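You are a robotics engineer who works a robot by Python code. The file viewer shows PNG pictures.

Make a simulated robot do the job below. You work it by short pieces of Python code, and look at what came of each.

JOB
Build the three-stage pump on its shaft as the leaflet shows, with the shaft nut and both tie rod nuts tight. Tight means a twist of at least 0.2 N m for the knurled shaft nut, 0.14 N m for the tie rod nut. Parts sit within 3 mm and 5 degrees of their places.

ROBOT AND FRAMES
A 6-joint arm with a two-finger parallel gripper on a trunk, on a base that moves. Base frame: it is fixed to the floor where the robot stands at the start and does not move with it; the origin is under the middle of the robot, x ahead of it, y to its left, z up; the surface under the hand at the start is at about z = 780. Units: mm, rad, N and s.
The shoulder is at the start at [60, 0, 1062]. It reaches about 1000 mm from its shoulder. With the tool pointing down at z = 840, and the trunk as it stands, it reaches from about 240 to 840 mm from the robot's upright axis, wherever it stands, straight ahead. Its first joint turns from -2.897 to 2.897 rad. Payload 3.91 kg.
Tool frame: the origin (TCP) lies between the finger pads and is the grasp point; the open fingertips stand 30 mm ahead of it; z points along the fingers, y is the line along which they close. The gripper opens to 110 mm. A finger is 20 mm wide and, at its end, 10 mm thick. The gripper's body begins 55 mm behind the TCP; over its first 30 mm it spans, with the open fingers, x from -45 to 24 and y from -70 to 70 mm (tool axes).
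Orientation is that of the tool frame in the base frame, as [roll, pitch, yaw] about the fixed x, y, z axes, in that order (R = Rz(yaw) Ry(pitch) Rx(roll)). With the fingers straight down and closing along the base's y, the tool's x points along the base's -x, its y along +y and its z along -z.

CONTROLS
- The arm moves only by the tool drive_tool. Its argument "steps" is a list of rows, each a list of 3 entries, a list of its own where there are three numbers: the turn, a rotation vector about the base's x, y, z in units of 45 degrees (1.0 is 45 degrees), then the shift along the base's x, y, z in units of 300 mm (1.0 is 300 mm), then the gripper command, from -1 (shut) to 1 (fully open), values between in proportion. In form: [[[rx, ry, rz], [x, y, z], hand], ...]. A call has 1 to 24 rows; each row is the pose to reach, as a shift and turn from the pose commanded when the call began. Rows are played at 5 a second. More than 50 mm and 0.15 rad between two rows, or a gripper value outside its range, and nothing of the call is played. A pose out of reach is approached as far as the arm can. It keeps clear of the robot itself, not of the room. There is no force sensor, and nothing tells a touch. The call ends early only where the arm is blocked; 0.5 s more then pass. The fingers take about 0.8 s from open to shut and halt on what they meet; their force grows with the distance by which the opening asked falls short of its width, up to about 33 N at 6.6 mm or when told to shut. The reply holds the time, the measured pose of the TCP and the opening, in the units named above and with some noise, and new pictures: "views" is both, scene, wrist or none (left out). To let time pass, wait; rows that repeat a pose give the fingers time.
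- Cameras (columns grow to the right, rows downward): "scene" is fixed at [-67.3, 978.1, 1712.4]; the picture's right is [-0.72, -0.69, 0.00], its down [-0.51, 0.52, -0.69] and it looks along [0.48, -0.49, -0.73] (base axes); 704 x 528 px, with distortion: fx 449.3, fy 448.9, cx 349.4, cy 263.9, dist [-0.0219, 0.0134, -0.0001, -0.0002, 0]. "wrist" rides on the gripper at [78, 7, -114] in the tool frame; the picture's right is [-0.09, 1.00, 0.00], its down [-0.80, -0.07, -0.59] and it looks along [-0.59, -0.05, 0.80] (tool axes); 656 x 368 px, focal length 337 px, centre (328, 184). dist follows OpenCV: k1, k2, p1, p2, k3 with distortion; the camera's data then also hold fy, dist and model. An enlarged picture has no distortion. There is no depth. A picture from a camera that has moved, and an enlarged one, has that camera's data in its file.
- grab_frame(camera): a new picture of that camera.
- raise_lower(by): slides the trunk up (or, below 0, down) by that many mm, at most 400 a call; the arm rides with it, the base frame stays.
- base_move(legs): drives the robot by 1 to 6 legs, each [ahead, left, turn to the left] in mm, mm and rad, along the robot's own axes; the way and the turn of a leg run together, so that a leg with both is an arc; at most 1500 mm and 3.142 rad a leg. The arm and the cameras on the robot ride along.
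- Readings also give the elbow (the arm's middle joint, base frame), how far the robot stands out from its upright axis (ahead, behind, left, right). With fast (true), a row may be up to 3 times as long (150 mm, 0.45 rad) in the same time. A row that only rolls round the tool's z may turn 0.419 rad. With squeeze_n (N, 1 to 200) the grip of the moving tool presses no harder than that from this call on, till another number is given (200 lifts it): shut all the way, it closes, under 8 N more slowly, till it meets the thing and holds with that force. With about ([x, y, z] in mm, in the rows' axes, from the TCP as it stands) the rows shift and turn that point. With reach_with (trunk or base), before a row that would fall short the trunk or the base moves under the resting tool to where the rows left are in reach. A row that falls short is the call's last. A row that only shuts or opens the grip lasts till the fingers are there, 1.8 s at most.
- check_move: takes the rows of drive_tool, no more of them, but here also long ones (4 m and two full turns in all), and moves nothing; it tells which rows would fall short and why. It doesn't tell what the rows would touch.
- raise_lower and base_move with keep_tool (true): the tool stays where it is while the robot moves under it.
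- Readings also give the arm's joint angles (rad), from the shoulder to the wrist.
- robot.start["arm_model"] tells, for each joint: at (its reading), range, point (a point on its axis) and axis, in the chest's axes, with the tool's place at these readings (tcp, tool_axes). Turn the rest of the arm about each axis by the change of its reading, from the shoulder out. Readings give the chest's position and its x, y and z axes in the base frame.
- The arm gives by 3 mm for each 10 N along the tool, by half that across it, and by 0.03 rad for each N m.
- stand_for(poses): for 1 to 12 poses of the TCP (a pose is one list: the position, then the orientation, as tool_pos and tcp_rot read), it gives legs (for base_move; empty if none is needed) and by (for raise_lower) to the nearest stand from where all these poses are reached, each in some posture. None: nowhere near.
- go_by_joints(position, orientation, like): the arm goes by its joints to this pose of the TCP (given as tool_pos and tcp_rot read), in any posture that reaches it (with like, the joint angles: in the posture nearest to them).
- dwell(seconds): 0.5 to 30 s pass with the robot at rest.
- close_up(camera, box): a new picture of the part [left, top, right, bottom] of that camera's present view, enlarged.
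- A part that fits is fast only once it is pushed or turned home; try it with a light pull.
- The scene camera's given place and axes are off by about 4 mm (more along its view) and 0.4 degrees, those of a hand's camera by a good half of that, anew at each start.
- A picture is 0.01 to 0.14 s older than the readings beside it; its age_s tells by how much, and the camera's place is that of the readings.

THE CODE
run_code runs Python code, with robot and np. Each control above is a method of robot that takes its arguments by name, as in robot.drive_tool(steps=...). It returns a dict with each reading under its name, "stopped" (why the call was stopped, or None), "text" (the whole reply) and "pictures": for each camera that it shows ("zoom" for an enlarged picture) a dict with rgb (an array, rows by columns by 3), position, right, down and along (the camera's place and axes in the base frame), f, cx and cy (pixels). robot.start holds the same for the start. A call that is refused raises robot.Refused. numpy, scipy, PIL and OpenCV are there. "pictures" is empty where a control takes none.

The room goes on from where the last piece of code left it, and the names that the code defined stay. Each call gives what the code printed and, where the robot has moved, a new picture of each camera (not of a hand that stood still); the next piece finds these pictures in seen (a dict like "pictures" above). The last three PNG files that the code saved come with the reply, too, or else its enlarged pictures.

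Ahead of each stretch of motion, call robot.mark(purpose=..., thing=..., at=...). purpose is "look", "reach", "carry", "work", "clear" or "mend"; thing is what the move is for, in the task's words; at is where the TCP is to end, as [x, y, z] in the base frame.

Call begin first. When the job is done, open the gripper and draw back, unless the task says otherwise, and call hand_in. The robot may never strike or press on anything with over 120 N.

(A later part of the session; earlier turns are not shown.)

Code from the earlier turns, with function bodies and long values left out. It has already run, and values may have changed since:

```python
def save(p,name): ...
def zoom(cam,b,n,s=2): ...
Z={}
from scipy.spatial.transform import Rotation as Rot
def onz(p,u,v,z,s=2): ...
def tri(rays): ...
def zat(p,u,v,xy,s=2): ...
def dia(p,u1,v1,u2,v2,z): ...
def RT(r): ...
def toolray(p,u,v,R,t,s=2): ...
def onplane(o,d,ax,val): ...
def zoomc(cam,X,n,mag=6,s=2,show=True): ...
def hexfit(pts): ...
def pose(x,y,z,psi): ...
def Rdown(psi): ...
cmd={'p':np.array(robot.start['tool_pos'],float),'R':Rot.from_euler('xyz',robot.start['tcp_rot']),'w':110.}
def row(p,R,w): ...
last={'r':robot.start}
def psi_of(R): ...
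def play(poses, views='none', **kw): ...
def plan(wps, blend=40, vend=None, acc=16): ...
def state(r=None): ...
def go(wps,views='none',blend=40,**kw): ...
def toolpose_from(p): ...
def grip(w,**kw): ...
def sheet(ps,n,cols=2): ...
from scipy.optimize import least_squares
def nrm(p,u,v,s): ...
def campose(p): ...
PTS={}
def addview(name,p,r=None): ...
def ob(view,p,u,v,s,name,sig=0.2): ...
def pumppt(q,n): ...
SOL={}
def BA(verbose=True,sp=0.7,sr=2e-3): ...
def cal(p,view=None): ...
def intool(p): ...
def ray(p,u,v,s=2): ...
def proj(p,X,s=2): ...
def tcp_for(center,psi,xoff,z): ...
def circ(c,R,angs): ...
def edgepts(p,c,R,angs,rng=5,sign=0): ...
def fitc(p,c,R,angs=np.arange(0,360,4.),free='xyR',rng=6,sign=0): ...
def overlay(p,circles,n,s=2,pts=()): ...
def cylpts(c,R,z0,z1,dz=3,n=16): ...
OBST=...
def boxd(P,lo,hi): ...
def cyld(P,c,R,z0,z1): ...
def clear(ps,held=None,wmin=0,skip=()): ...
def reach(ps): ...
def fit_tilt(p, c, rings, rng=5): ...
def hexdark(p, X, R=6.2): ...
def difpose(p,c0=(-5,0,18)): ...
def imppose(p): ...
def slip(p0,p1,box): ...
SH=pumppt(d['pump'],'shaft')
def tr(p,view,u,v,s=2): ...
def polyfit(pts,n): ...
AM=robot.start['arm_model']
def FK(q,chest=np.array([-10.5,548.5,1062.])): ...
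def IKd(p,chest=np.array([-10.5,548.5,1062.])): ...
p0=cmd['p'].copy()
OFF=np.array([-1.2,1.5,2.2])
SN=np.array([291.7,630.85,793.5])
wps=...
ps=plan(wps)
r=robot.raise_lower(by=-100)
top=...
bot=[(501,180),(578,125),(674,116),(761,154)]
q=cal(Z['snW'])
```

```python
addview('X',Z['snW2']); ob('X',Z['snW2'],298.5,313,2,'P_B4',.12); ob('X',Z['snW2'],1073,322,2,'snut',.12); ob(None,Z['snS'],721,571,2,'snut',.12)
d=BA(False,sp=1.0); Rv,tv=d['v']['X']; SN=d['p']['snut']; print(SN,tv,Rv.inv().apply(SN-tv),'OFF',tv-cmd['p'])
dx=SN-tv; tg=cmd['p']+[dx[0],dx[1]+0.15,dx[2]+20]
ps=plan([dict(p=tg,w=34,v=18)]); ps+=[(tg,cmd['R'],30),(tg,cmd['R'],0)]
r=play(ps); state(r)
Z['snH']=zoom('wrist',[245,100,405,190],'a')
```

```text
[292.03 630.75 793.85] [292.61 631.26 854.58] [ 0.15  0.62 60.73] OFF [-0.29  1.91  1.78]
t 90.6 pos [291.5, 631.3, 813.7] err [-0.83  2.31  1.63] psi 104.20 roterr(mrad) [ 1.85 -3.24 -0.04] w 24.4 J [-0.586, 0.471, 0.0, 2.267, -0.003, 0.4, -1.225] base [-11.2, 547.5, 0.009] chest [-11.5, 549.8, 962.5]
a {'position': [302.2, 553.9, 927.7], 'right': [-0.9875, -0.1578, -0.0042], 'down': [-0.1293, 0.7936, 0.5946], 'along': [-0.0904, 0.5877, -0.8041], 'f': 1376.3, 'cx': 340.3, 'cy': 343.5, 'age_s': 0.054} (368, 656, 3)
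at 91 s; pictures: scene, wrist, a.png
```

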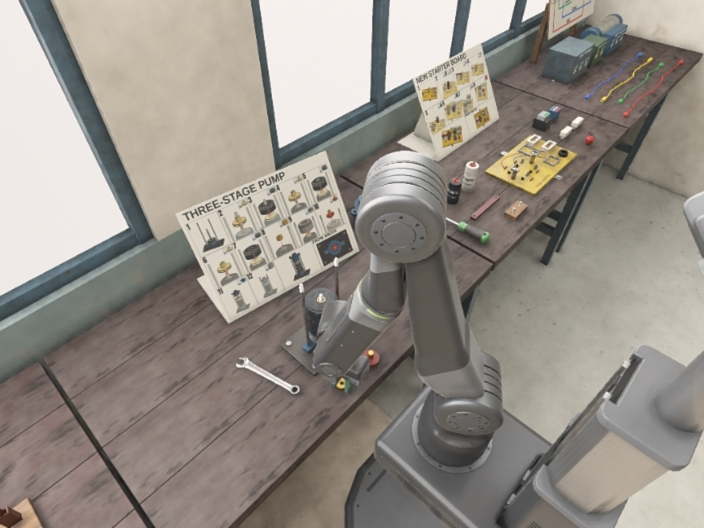

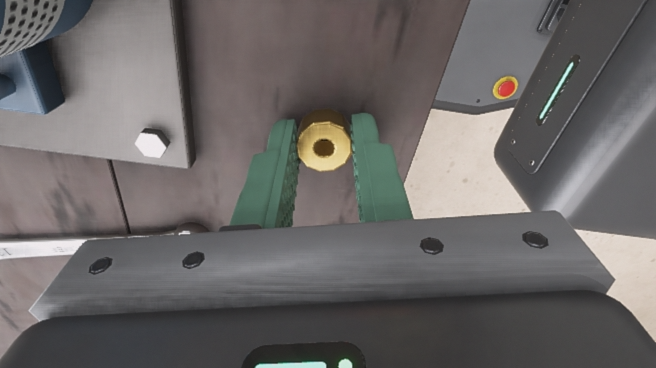

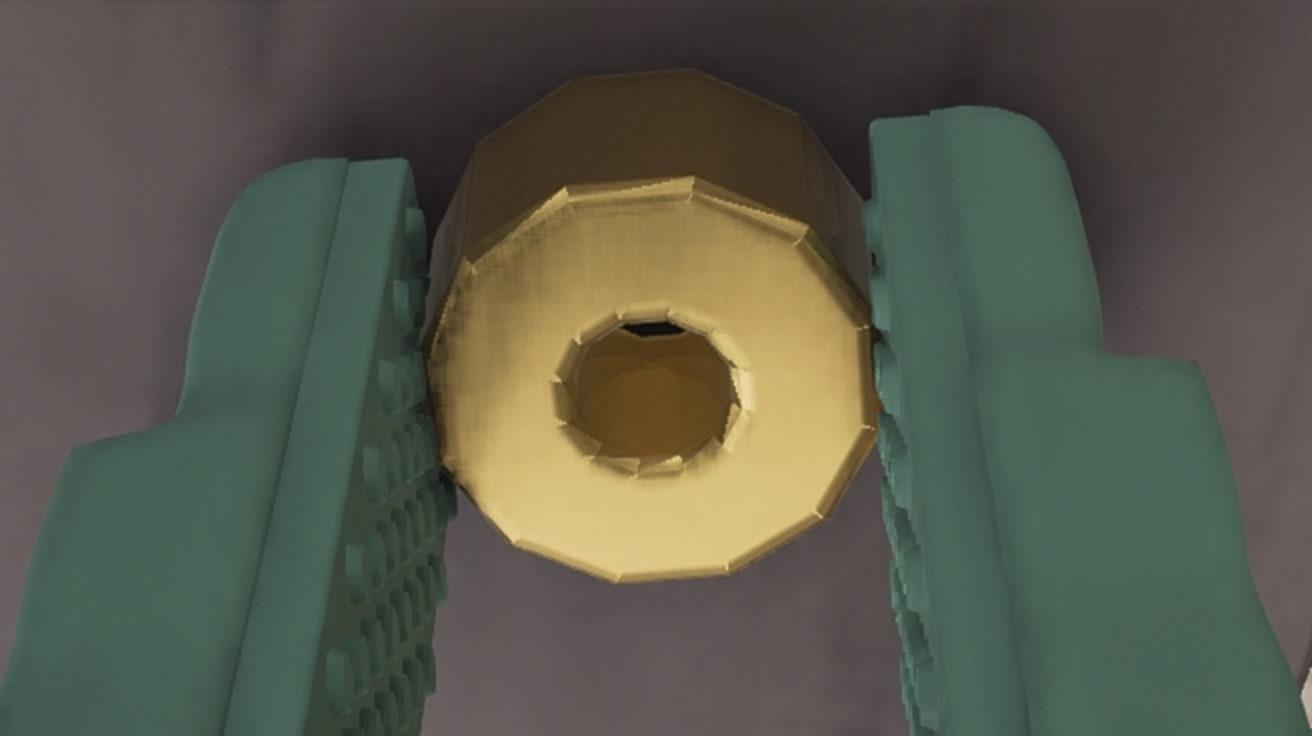

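```python
top2=[(570,205),(690,197),(795,243),(858,327),(862,428),(818,515),(727,569),(617,575),(518,540),(455,470),(441,365),(477,272)]
q=intool(Z['snH']); f=polyfit([onz(q,u,v,20) for u,v in top2],12); print(f)
nh=q['position']+(np.array([*f[0],20])-q['position'])*12.03/f[1]; print(nh)
OFF=np.array([-0.8,1.2,1.8]); psi=179
t=np.array([SH[0],SH[1],1012])-Rdown(psi).apply([nh[0],nh[1],0])-OFF; p0=cmd['p'].copy()
wps=[dict(p=p0+[0,0,110],psi=112,v=38,b=50),dict(p=[305,585,1035],psi=150,b=45),dict(p=[t[0]-45,t[1],1035],psi=174,b=25),dict(p=t,psi=psi,v=20)]
ps=plan(wps); clear(ps,held=(nh,13,20,36),wmin=24); reach(ps)
```

```text
(array([-0.75, -0.17]), np.float64(12.17), np.float64(14.4), np.float64(0.52))
[ 0.14 -0.07 18.48]
{('rodL', 'finger'): (17.2, [414.0, 567.0, 1012.0]), ('rodR', 'finger'): (16.4, [404.0, 567.0, 1018.0])}
every row is in reach
at 91 s; pictures: scene, wrist
```

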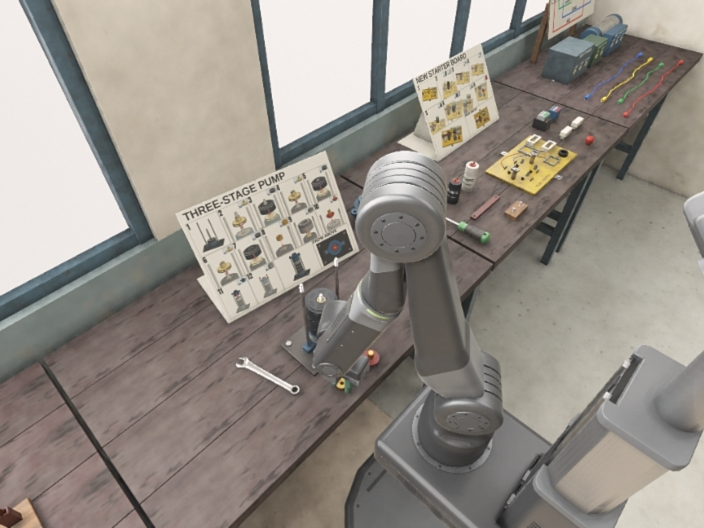

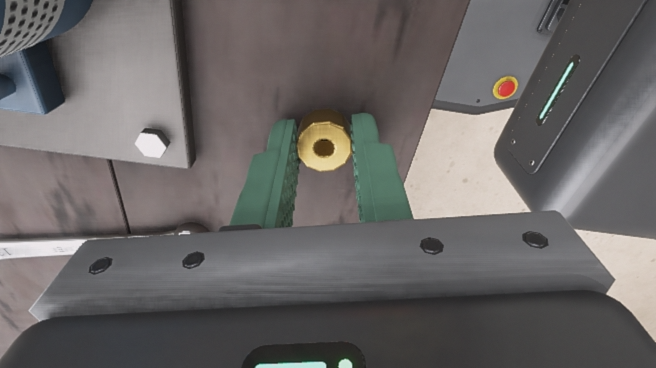

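```python
robot.mark(purpose='carry',thing='shaft nut',at=[414,567,981])
r=play(ps); state(r)
Z['pY']=zoom('wrist',[130,20,530,240],'a'); Z['pY2']=zoom('wrist',[245,60,405,190],'b'); Z['sY']=zoomc('scene',[414,568,965],'c',mag=14)
```

```text
t 94.6 pos [415.7, 566.8, 1011.7] err [0.57 0.62 1.5 ] psi 178.80 roterr(mrad) [-1.57  1.03 -3.55] w 24.4 J [-0.23, 0.213, 0.0, 1.728, 0.0, 1.203, -2.889] base [-11.2, 547.5, 0.009] chest [-11.5, 549.4, 962.5]
a {'position': [492.2, 557.8, 1126.1], 'right': [-0.1099, -0.9939, 0.0019], 'down': [-0.798, 0.0895, 0.5961], 'along': [-0.5926, 0.064, -0.803], 'f': 552.0, 'cx': 324.7, 'cy': 272.6, 'age_s': 0.034} (368, 656, 3)
b {'position': [492.2, 557.8, 1126.1], 'right': [-0.1099, -0.9939, 0.0019], 'down': [-0.798, 0.0895, 0.5961], 'along': [-0.5926, 0.064, -0.803], 'f': 952.8, 'cx': 336.5, 'cy': 351.0, 'age_s': 0.034} (368, 656, 3)
at 95 s; pictures: scene, wrist, a.png, b.png, c.png
```

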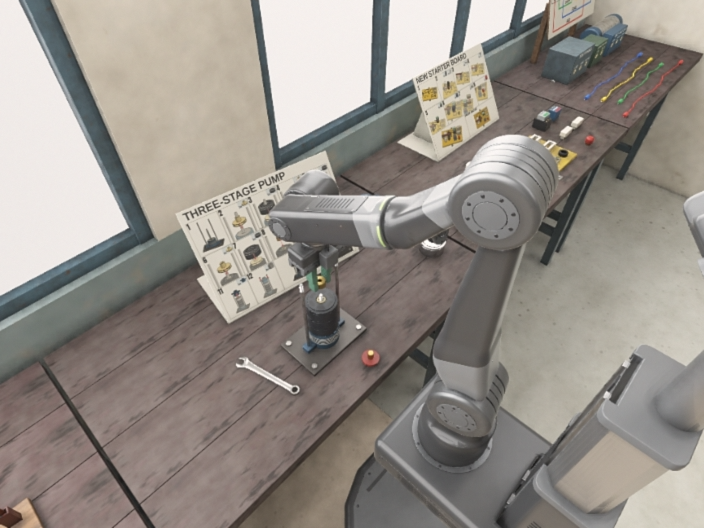

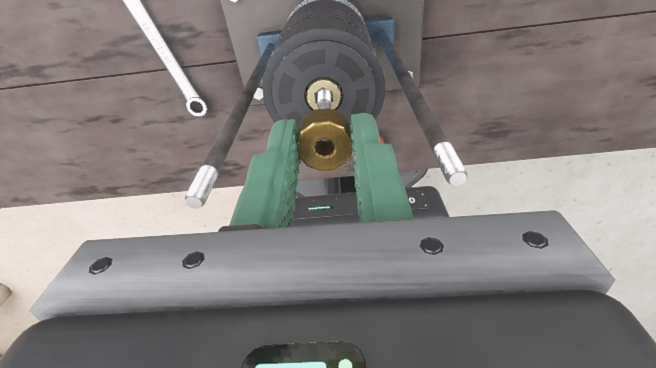

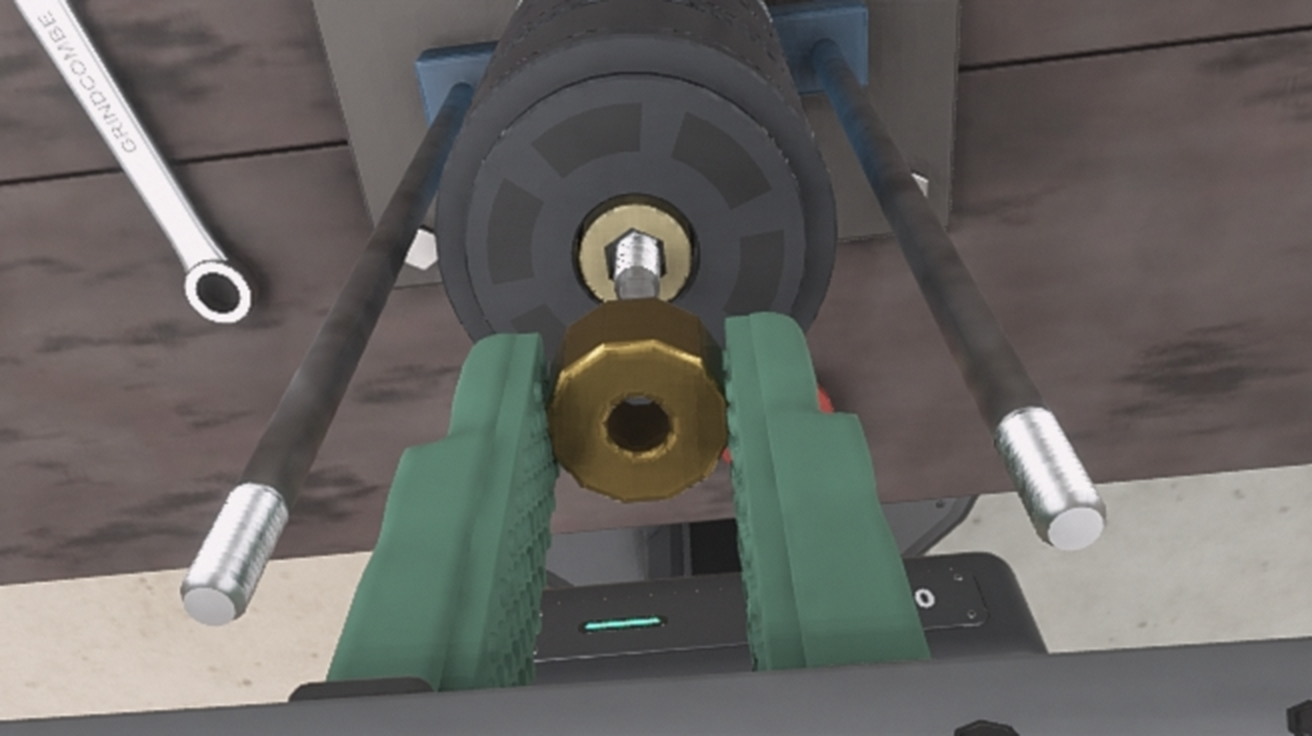

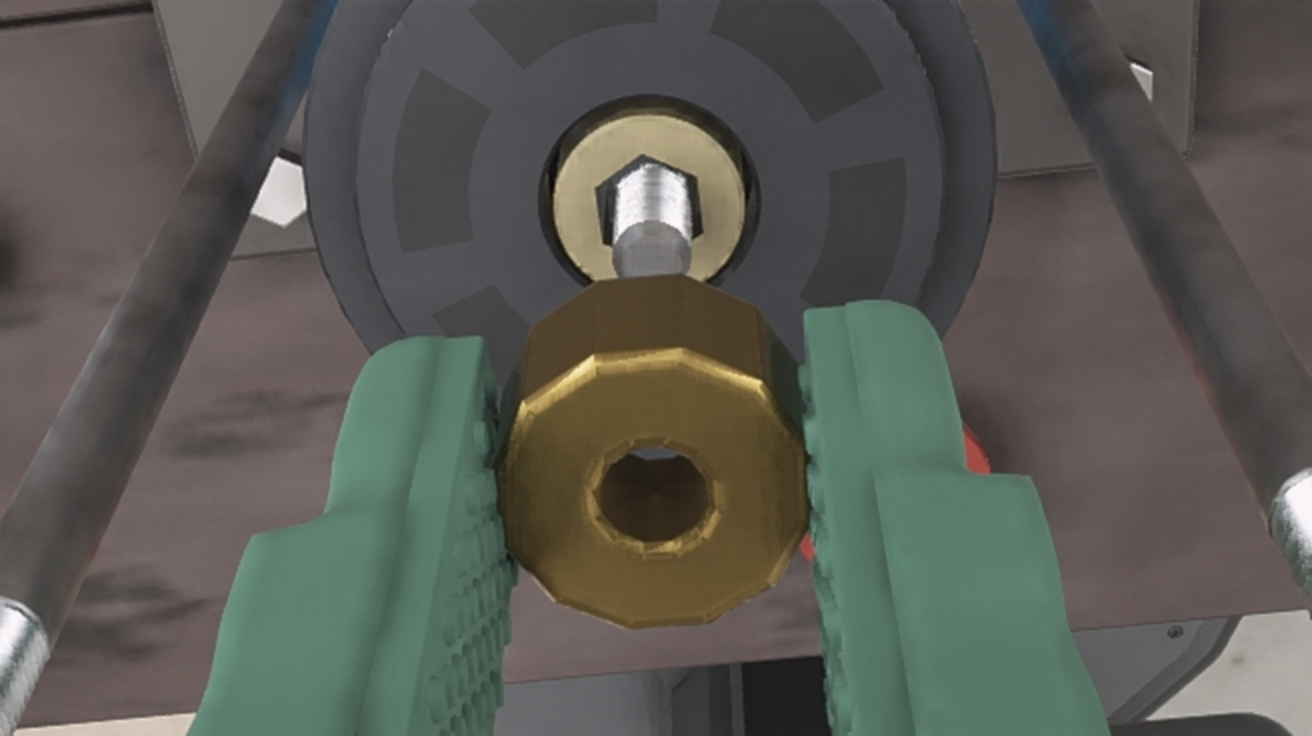

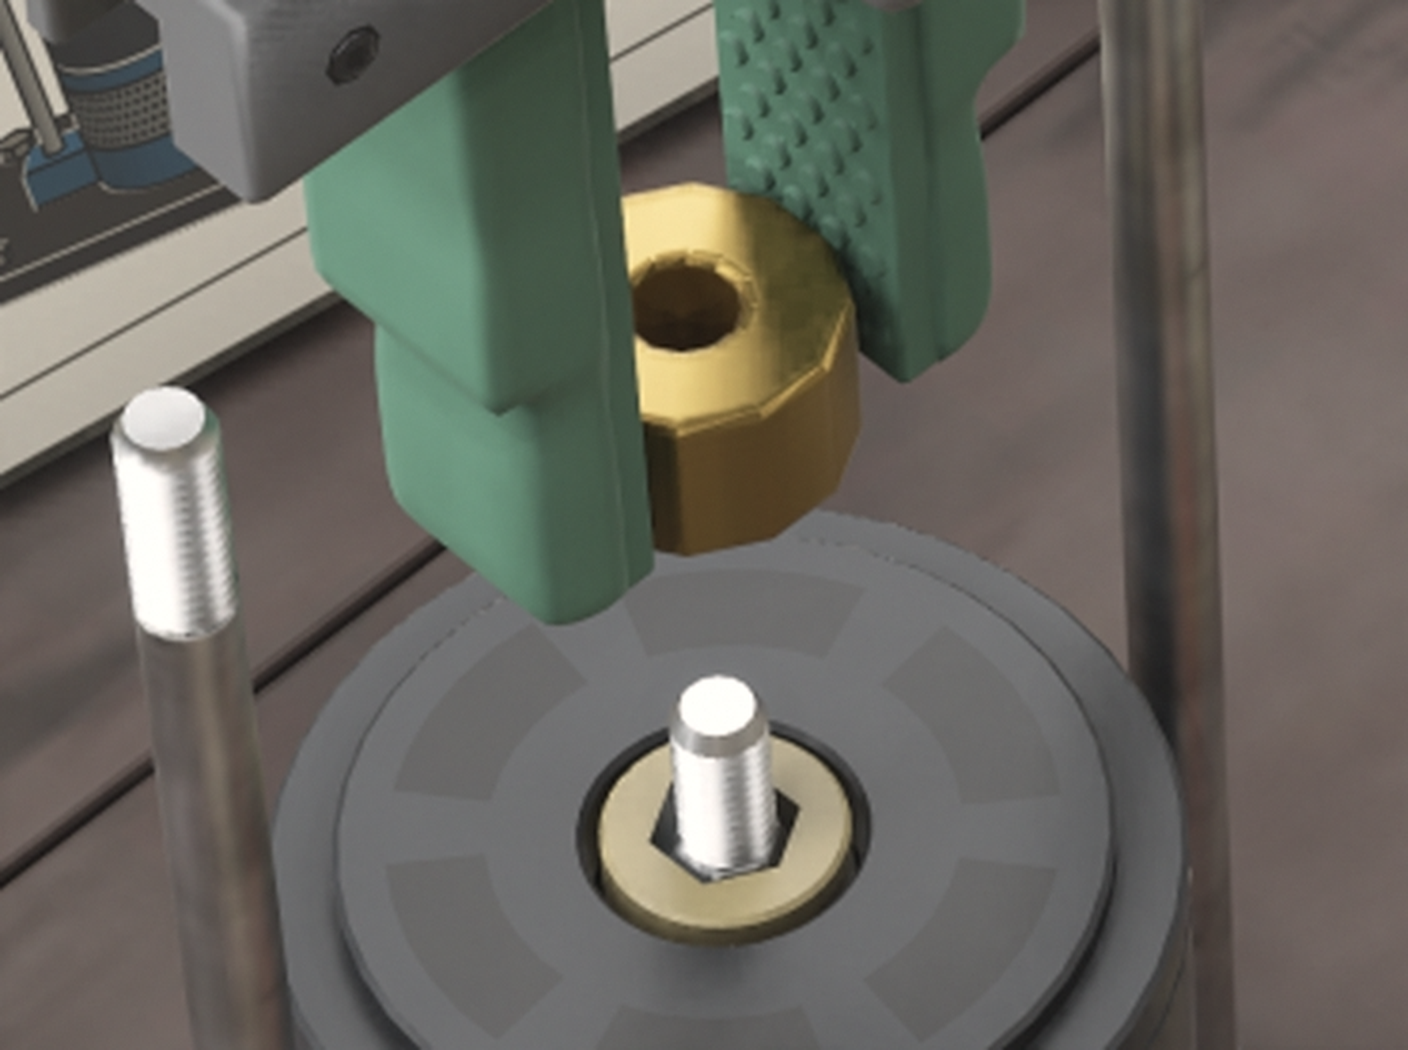

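```python
addview('Y',Z['pY']); PTS['T_sn']=nh.copy()
ob('Y',Z['pY'],209,607,2,'P_rodL',.15);ob('Y',Z['pY'],1075,528,2,'P_rodR',.15)
PTS['hub3']=np.array([414.4,567.5,932]); ob('Y',Z['pY2'],649.5,204,2,'hub3',.12); ob(None,Z['sY'],725,831,2,'hub3',.12)
PTS['d3']=np.array([414.4,567.5,931]); A=np.arange(0,360,2.)
q=cal(Z['sY']); x=fitc(q,[414.6,567.7,931.3],27,angs=A,free='xy',rng=4,sign=1); print(x); ob(None,Z['sY'],*proj(q,x[0][:3])[0],2,'d3',.1)
q=cal(Z['pY2']); x=fitc(q,[414.6,567.7,931.3],19,angs=np.r_[-130:130:2.],free='xyR',rng=12,sign=-1); print(x); ob('Y',Z['pY2'],*proj(q,x[0][:3])[0],2,'d3',.1)
ob('Y',Z['snH'],*proj(intool(Z['snH']),nh)[0],2,'T_sn',.1); ob('Y',Z['sY'],687,303,2,'T_sn',.15)
d=BA(False,sp=1.0); Rv,tv=d['v']['Y']; SH=pumppt(d['pump'],'shaft'); w=Rv.apply(d['p']['T_sn']+[0,0,15.5])+tv; print(d['p']['T_sn'],tv,w,SH,'dx',SH-w,(Rv*cmd['R'].inv()).as_rotvec()*1000,'OFF',tv-cmd['p'])
print(d['p']['hub3'],d['p']['d3'],d['pump'])
```

```text
(array([414.78, 567.63, 931.3 ,  27.  ]), 0.037, 112)
(array([413.91, 567.89, 931.3 ,  19.07]), 0.02, 98)
[ 0.43 -0.01 17.96] [ 414.72  566.74 1011.86] [415.06 566.73 978.39] [414.47 567.42 946.99] dx [ -0.6    0.69 -31.4 ] [-0.54  2.48 -5.54] OFF [-0.41  0.56  1.66]
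[414.43 567.77 931.49] [414.44 567.86 931.81] [ 414.47  567.42    0.     45.02   75.01  793.5    50.01 1024.03  946.99  841.59    1.08]
at 95 s; pictures: none, as the robot has not moved
```

```python
tg=cmd['p']+[-0.6,0.6,0]
r=go([dict(p=tg+[0,0,-26],v=12,b=2),dict(p=tg+[0,0,-36],v=4)])
Z['p1']=zoom('wrist',[130,20,530,240],'a'); Z['p1b']=zoom('wrist',[245,100,405,190],'b'); Z['s1']=zoomc('scene',[414,568,955],'c',mag=14)
```

```text
5 rows
t 95.9 pos [412.6, 568.8, 976.0] err [-1.93  2.02  1.8 ] psi 178.80 roterr(mrad) [-1.57  1.03 -3.55] w 24.4 J [-0.232, 0.258, 0.0, 1.789, 0.0, 1.094, -2.885] base [-11.2, 547.5, 0.009] chest [-11.3, 549.4, 962.5]
a {'position': [490.1, 558.9, 1090.5], 'right': [-0.1082, -0.9941, 0.0034], 'down': [-0.7979, 0.089, 0.5961], 'along': [-0.593, 0.0618, -0.8029], 'f': 552.0, 'cx': 324.7, 'cy': 272.6, 'age_s': 0.039} (368, 656, 3)
b {'position': [490.1, 558.9, 1090.5], 'right': [-0.1082, -0.9941, 0.0034], 'down': [-0.7979, 0.089, 0.5961], 'along': [-0.593, 0.0618, -0.8029], 'f': 1376.3, 'cx': 340.3, 'cy': 343.5, 'age_s': 0.039} (368, 656, 3)
at 96 s; pictures: scene, wrist, a.png, b.png, c.png
```

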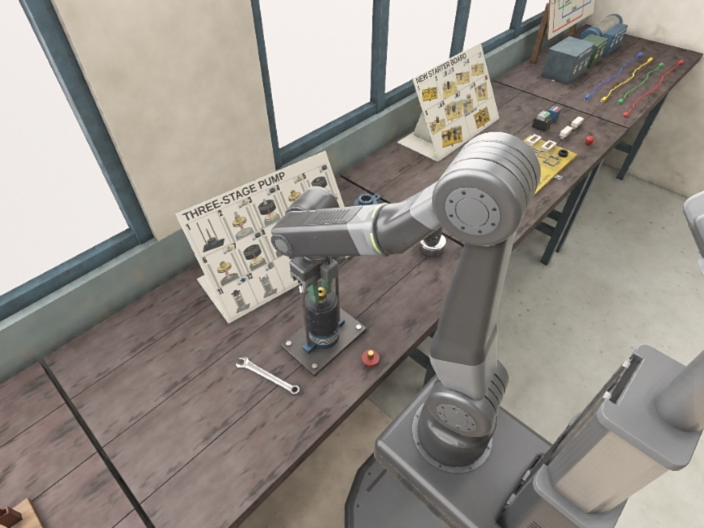

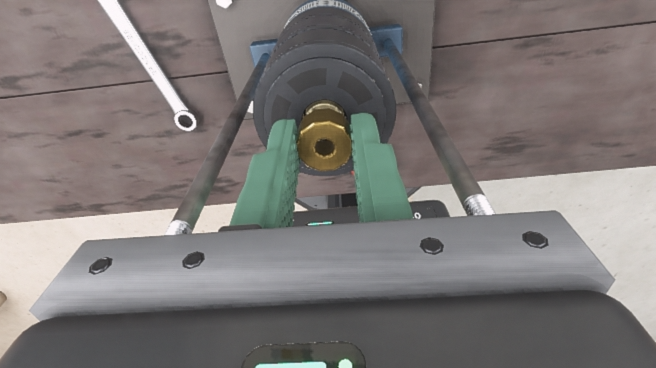

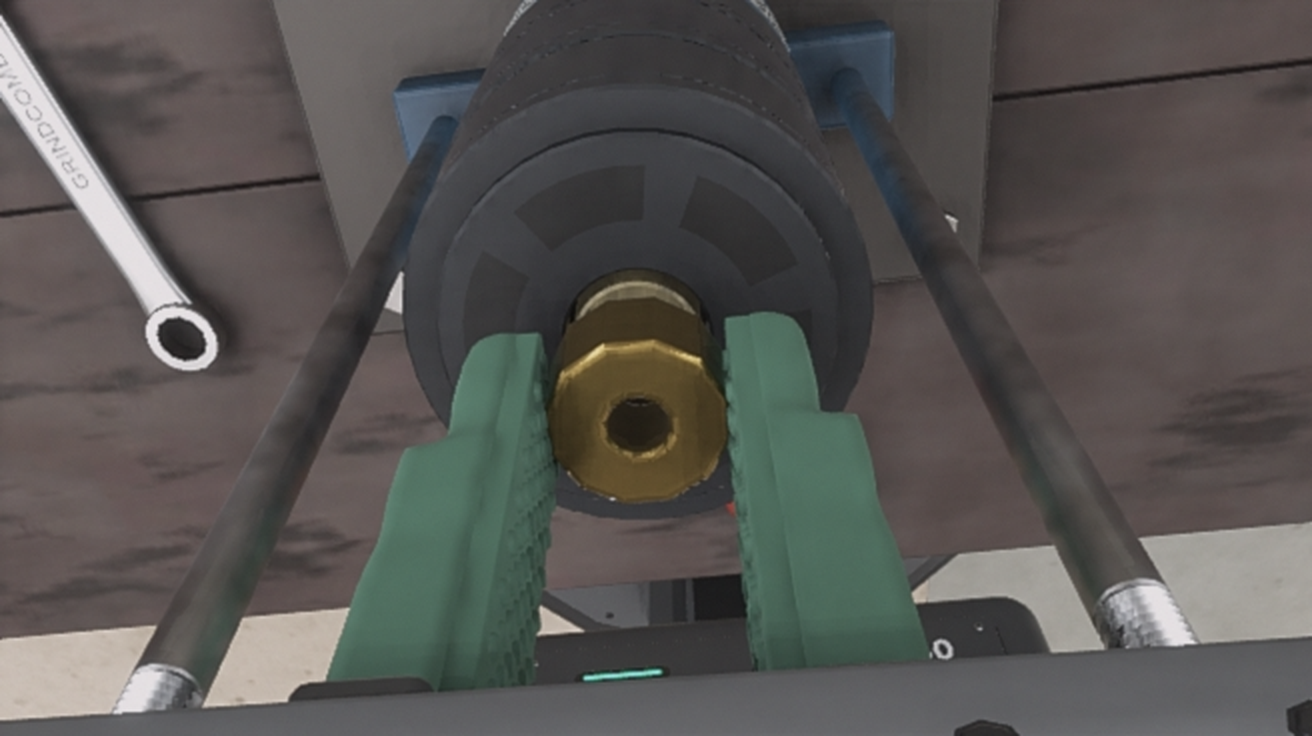

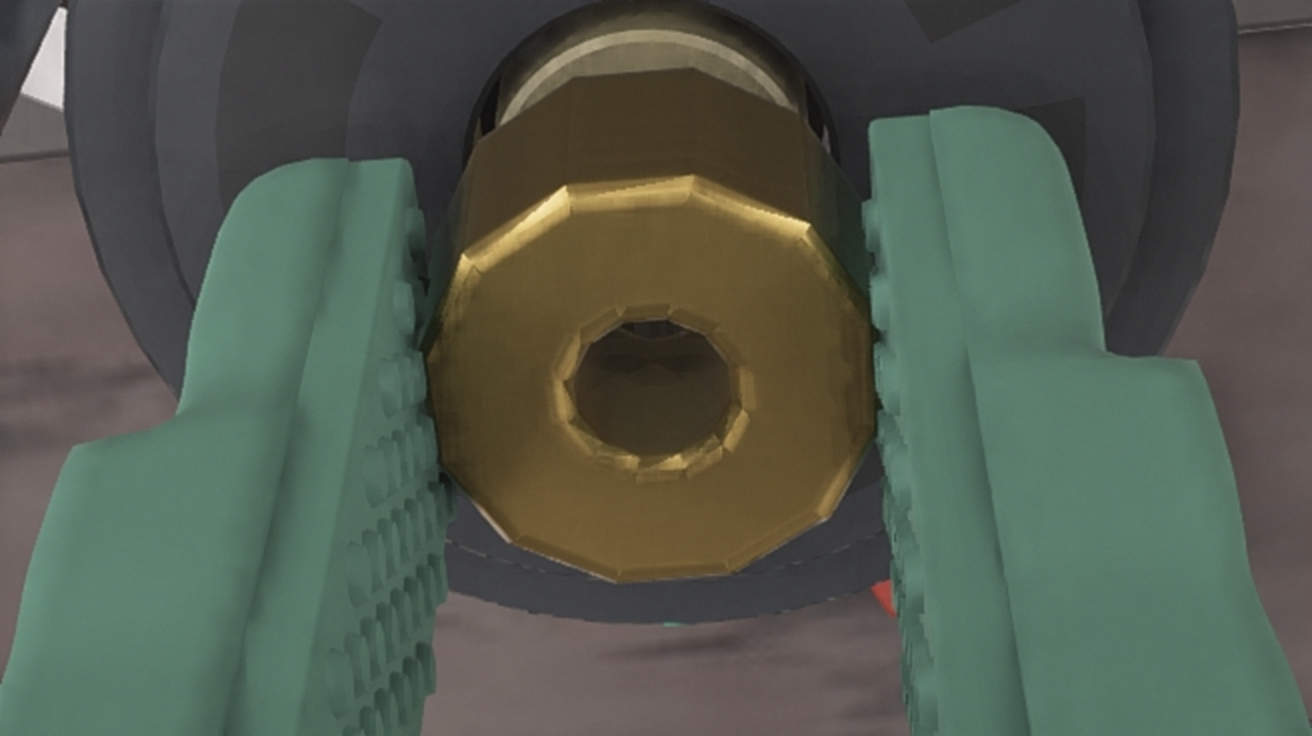

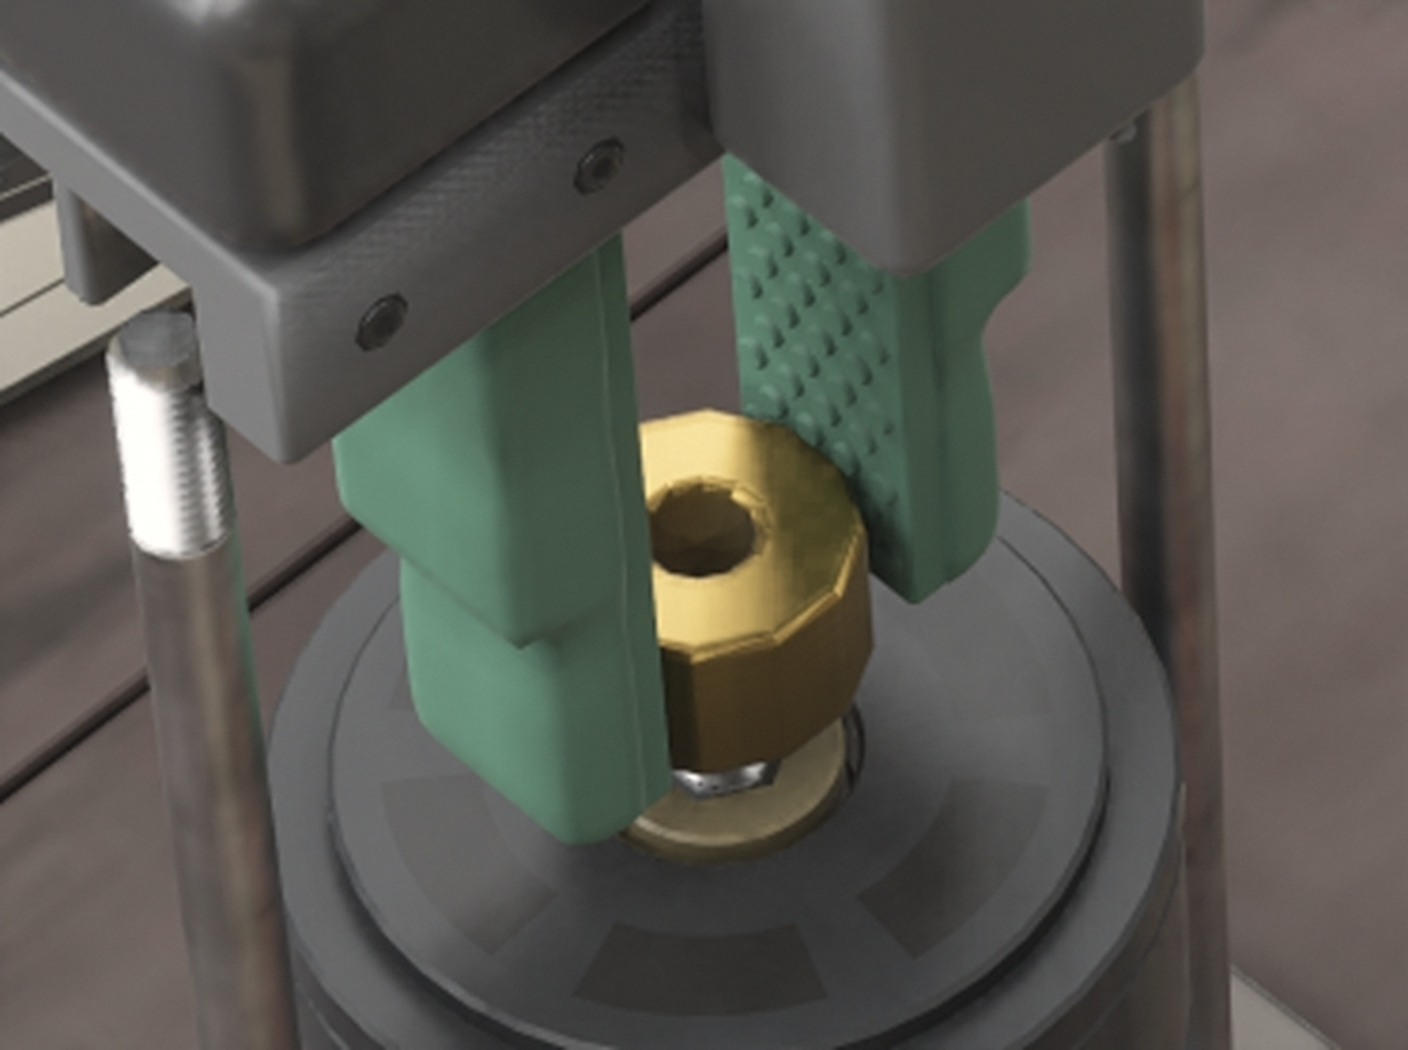

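```python
def locate(name,pw,extra=()):
    addview(name,pw)
    q=cal(pw); D=SOL['p']['d3']; A=np.arange(0,360,2.)
    x=fitc(q,D,27,angs=A,free='xyR',rng=8,sign=1); print(' d3 fit',x); ob(name,pw,*proj(q,x[0][:3])[0],2,'d3',.1)
locate('Z1',Z['p1'])
ob('Z1',Z['s1'],703,528,2,'T_sn',.15)
d=BA(False,sp=1.0); Rv,tv=d['v']['Z1']; SH=pumppt(d['pump'],'shaft'); w=Rv.apply(d['p']['T_sn'])+tv; print(d['p']['T_sn'],tv,w,SH,'dx',SH-w,(Rv*cmd['R'].inv()).as_rotvec()*1000,'OFF',tv-cmd['p'])
q=cal(Z['snS']); c=SOL['p']['snut']; v=onz(q,676,737,793); print('nut bottom on table',zat(q,678,829,v[:2]),v,c)
```

```text
d3 fit (array([412.89, 567.84, 931.81,  27.04]), 0.06, 110)
[ 0.53  0.02 17.8 ] [413.83 567.64 976.73] [414.3  567.55 958.93] [414.33 567.39 947.02] dx [  0.03  -0.17 -11.91] [-2.78  3.09 -4.01] OFF [-0.71  0.85  2.53]
nut bottom on table [285.6  641.84 779.39] [285.51 641.75 793.  ] [291.89 630.7  793.92]
at 96 s; pictures: none, as the robot has not moved
```

```python
cmd['psi']=179.
def tw(psi0,psi1,p0,p1,w0,w1=None,step=23.5,ease=(.5,.5)):
    w1=w0 if w1 is None else w1
    tot=abs(psi1-psi0); n=max(1,int(np.ceil(tot/step+(1-ease[0])+(1-ease[1]))))
    wt=np.ones(n); 
    if n>2: wt[0]=ease[0]; wt[-1]=ease[1]
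    s=np.cumsum(wt)/wt.sum()
    return [(np.array(p0)+(np.array(p1)-np.array(p0))*u,psi0+(psi1-psi0)*u,w0+(w1-w0)*u) for u in s]
def playpsi(rows_,views='none',**kw):
    for i in range(0,len(rows_),24):
        ch=rows_[i:i+24]
        st=[[[0,0,(ps_-cmd['psi'])/45],((np.array(p,float)-cmd['p'])/300).tolist(),float(np.clip(w/55-1,-1,1))] for p,ps_,w in ch]
        r=robot.drive_tool(steps=st,views=views,**kw); last['r']=r
        cmd['p']=np.array(ch[-1][0],float); cmd['psi']=ch[-1][1]; cmd['R']=Rdown(cmd['psi']); cmd['w']=ch[-1][2]
        if r['stopped']: print('STOPPED',r['stopped'],r['text']); break
    return r
robot.mark(purpose='work',thing='shaft nut',at=[414,567,972])
p0=cmd['p'].copy()
rows_=[(p0+[0,0,-1.2],179.,0)]+tw(179,-151,p0+[0,0,-1.2],p0+[0,0,-2.6],0)
try:
    r=playpsi(rows_); state(r)
except robot.Refused as e: print('refused',e)
Z['p2']=zoom('wrist',[130,20,530,240],'a'); Z['p2b']=zoom('wrist',[245,100,405,190],'b'); Z['s2']=zoomc('scene',[414,568,955],'c',mag=14)
```

```text
t 99.9 pos [413.7, 568.8, 973.3] err [-0.83  2.02  1.7 ] psi -151.07 roterr(mrad) [-3.33  2.73 -1.14] w 24.4 J [-0.232, 0.265, 0.0, 1.794, -0.002, 1.084, 2.873] base [-11.2, 547.5, 0.009] chest [-11.4, 549.4, 962.5]
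a {'position': [485.0, 598.9, 1086.4], 'right': [0.4031, -0.9152, 0.002], 'down': [-0.7352, -0.3225, 0.5961], 'along': [-0.5449, -0.2418, -0.8029], 'f': 552.0, 'cx': 324.7, 'cy': 272.6, 'age_s': 0.035} (368, 656, 3)
b {'position': [485.0, 598.9, 1086.4], 'right': [0.4031, -0.9152, 0.002], 'down': [-0.7352, -0.3225, 0.5961], 'along': [-0.5449, -0.2418, -0.8029], 'f': 1376.3, 'cx': 340.3, 'cy': 343.5, 'age_s': 0.035} (368, 656, 3)
at 100 s; pictures: scene, wrist, a.png, b.png, c.png
```

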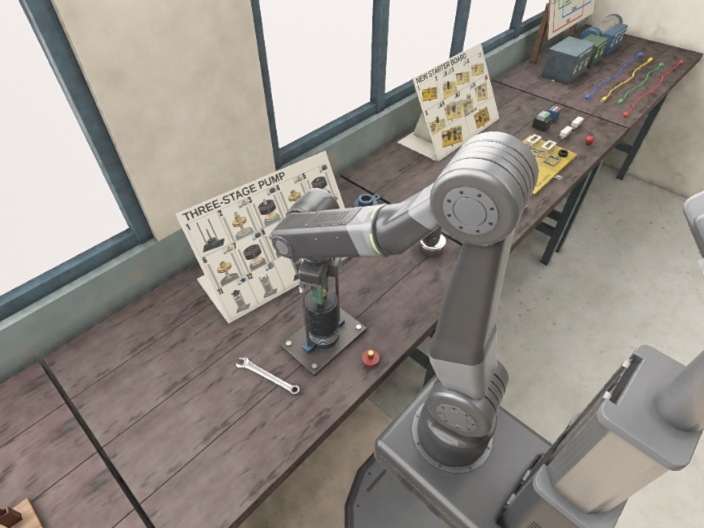

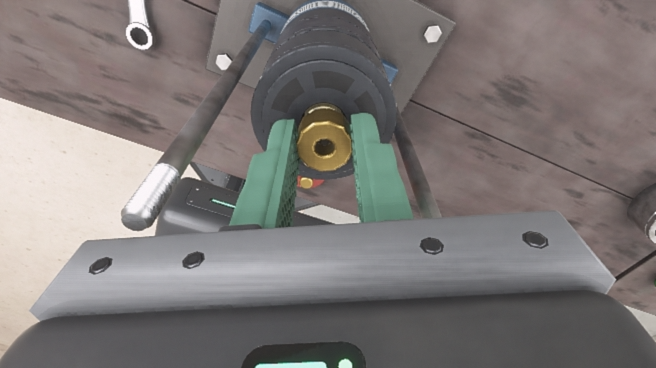

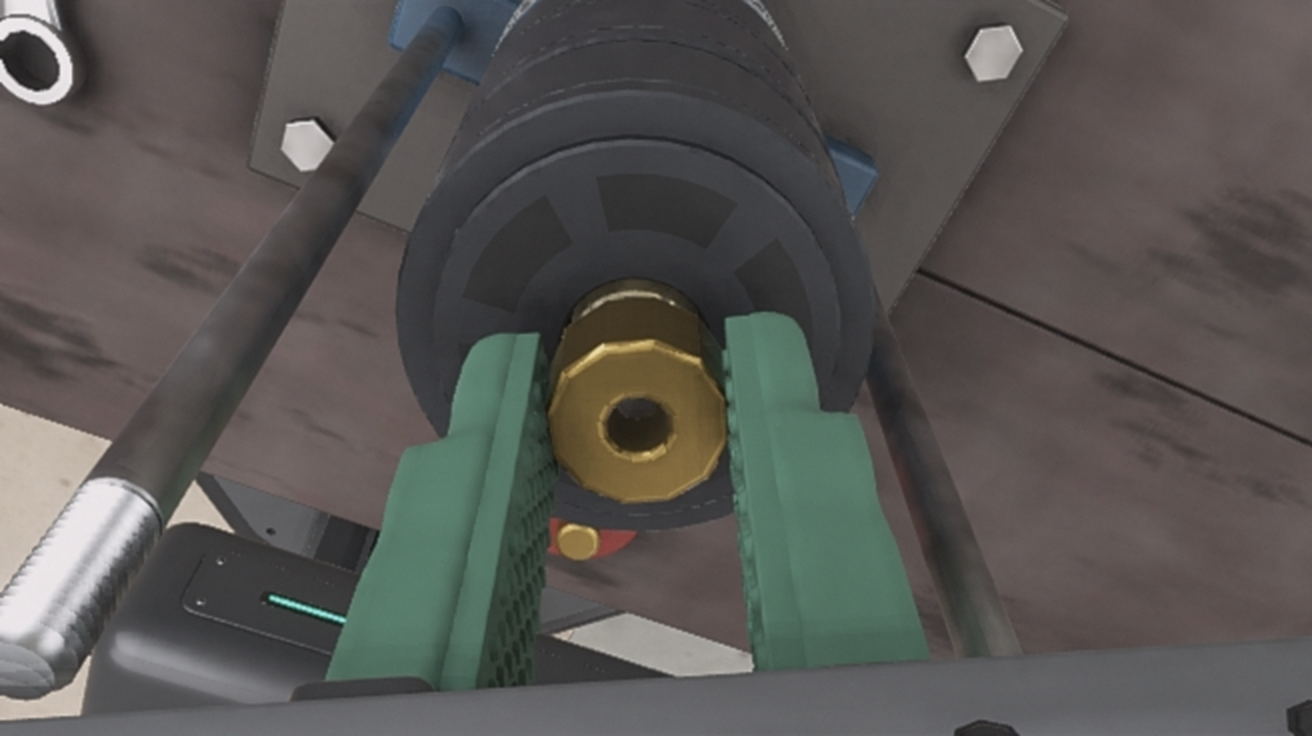

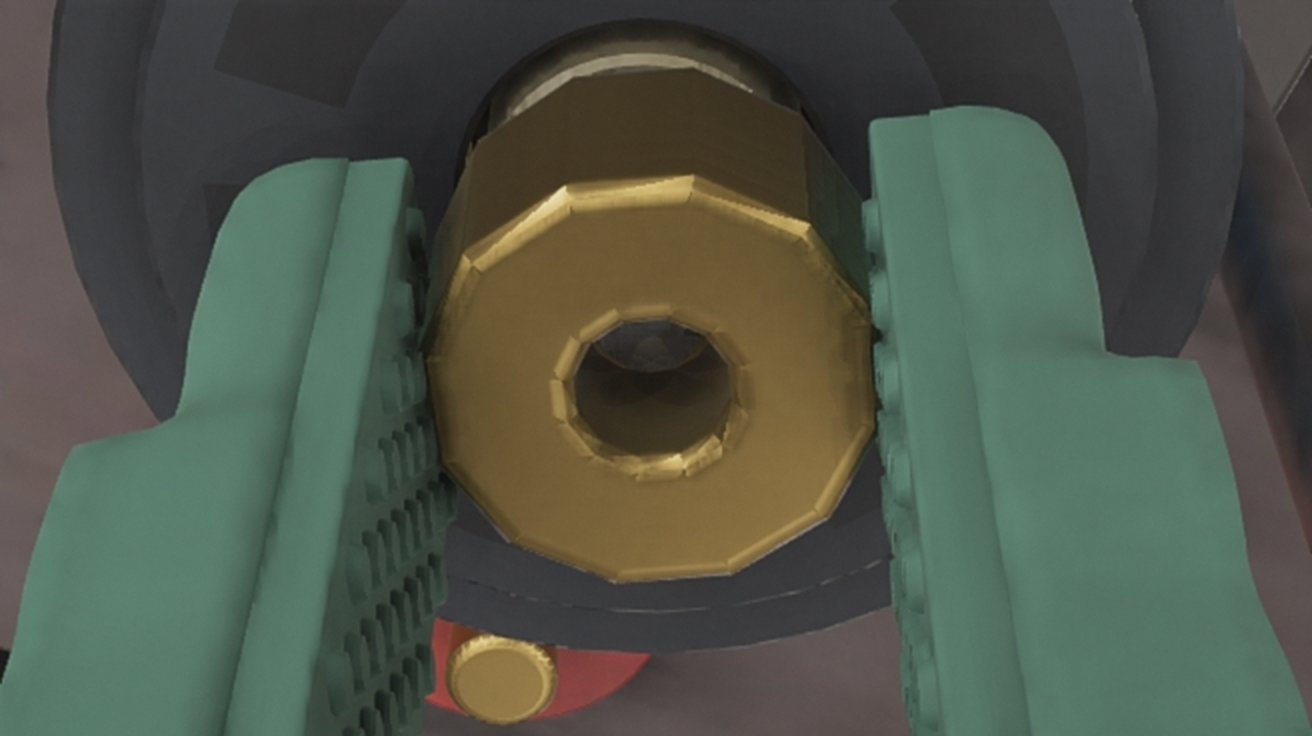

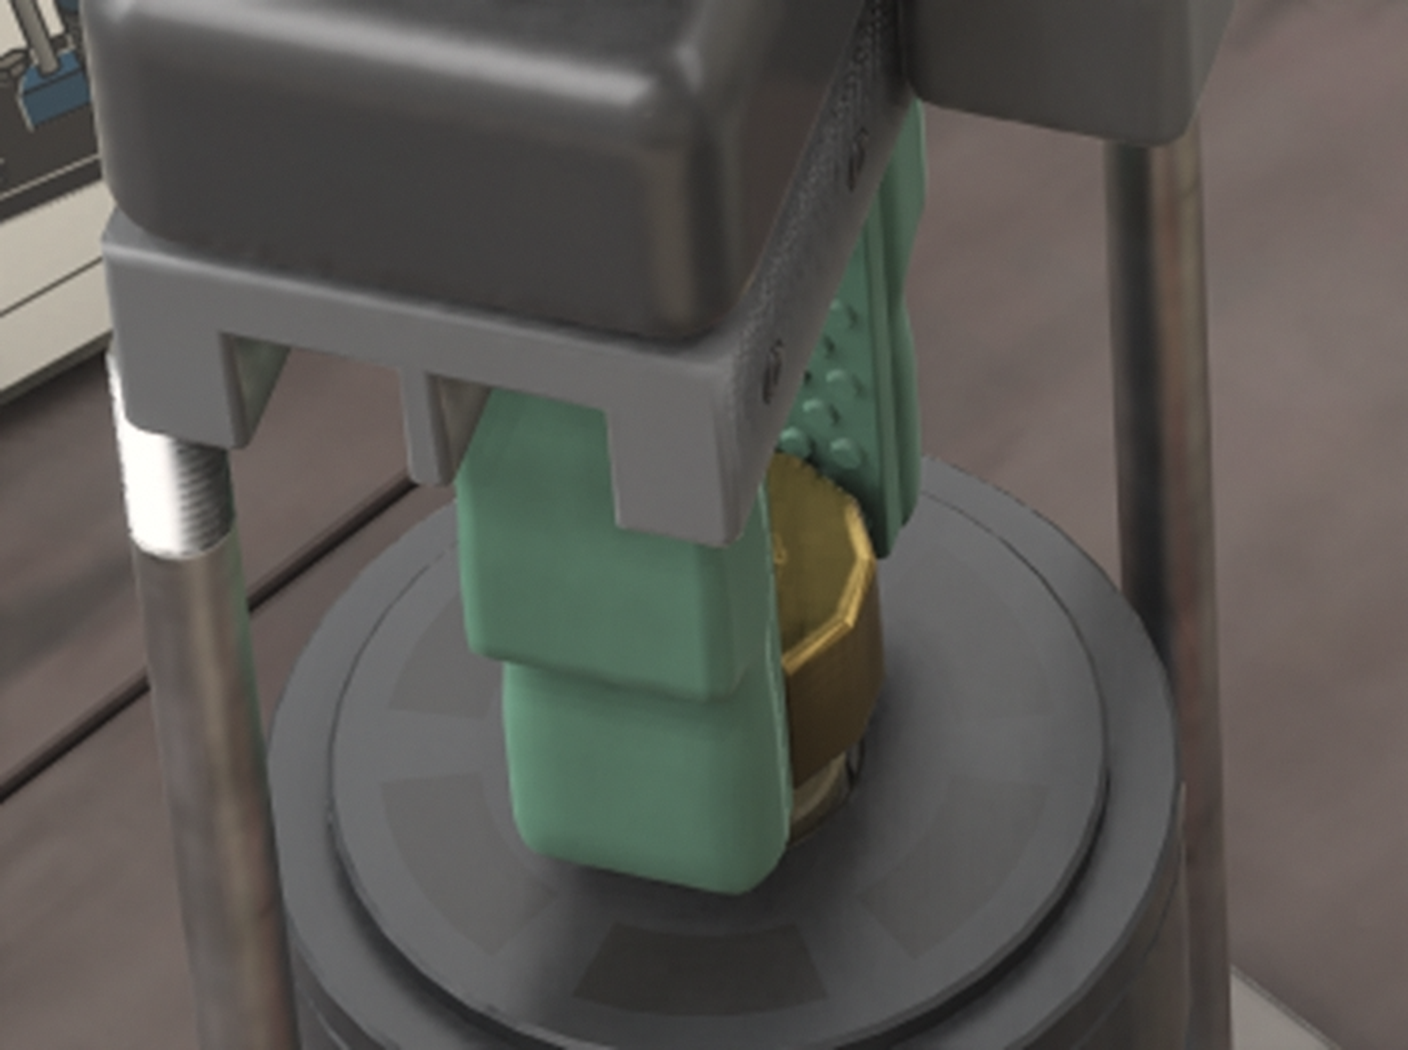

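```python
p0=cmd['p'].copy()
rows_=[(p0,-151.,34)]+tw(-151,179,p0,p0+[0,0,-1.0],34)
r=playpsi(rows_); state(r)
Z['p3']=zoom('wrist',[130,20,530,240],'a'); Z['p3b']=zoom('wrist',[245,100,405,190],'b'); Z['s3']=zoomc('scene',[414,568,955],'c',mag=14)
```

```text
t 104.1 pos [413.5, 569.3, 973.3] err [-1.03  2.52  2.7 ] psi 179.26 roterr(mrad) [-0.59  0.01  4.45] w 34.4 J [-0.232, 0.264, 0.0, 1.796, 0.0, 1.08, -2.894] base [-11.2, 547.5, 0.009] chest [-11.3, 549.5, 962.5]
a {'position': [491.1, 561.0, 1086.5], 'right': [-0.1025, -0.9947, 0.0001], 'down': [-0.801, 0.0826, 0.593], 'along': [-0.5898, 0.0607, -0.8052], 'f': 552.0, 'cx': 324.7, 'cy': 272.6, 'age_s': 0.032} (368, 656, 3)
b {'position': [491.1, 561.0, 1086.5], 'right': [-0.1025, -0.9947, 0.0001], 'down': [-0.801, 0.0826, 0.593], 'along': [-0.5898, 0.0607, -0.8052], 'f': 1376.3, 'cx': 340.3, 'cy': 343.5, 'age_s': 0.032} (368, 656, 3)
at 104 s; pictures: scene, wrist, a.png, b.png, c.png
```

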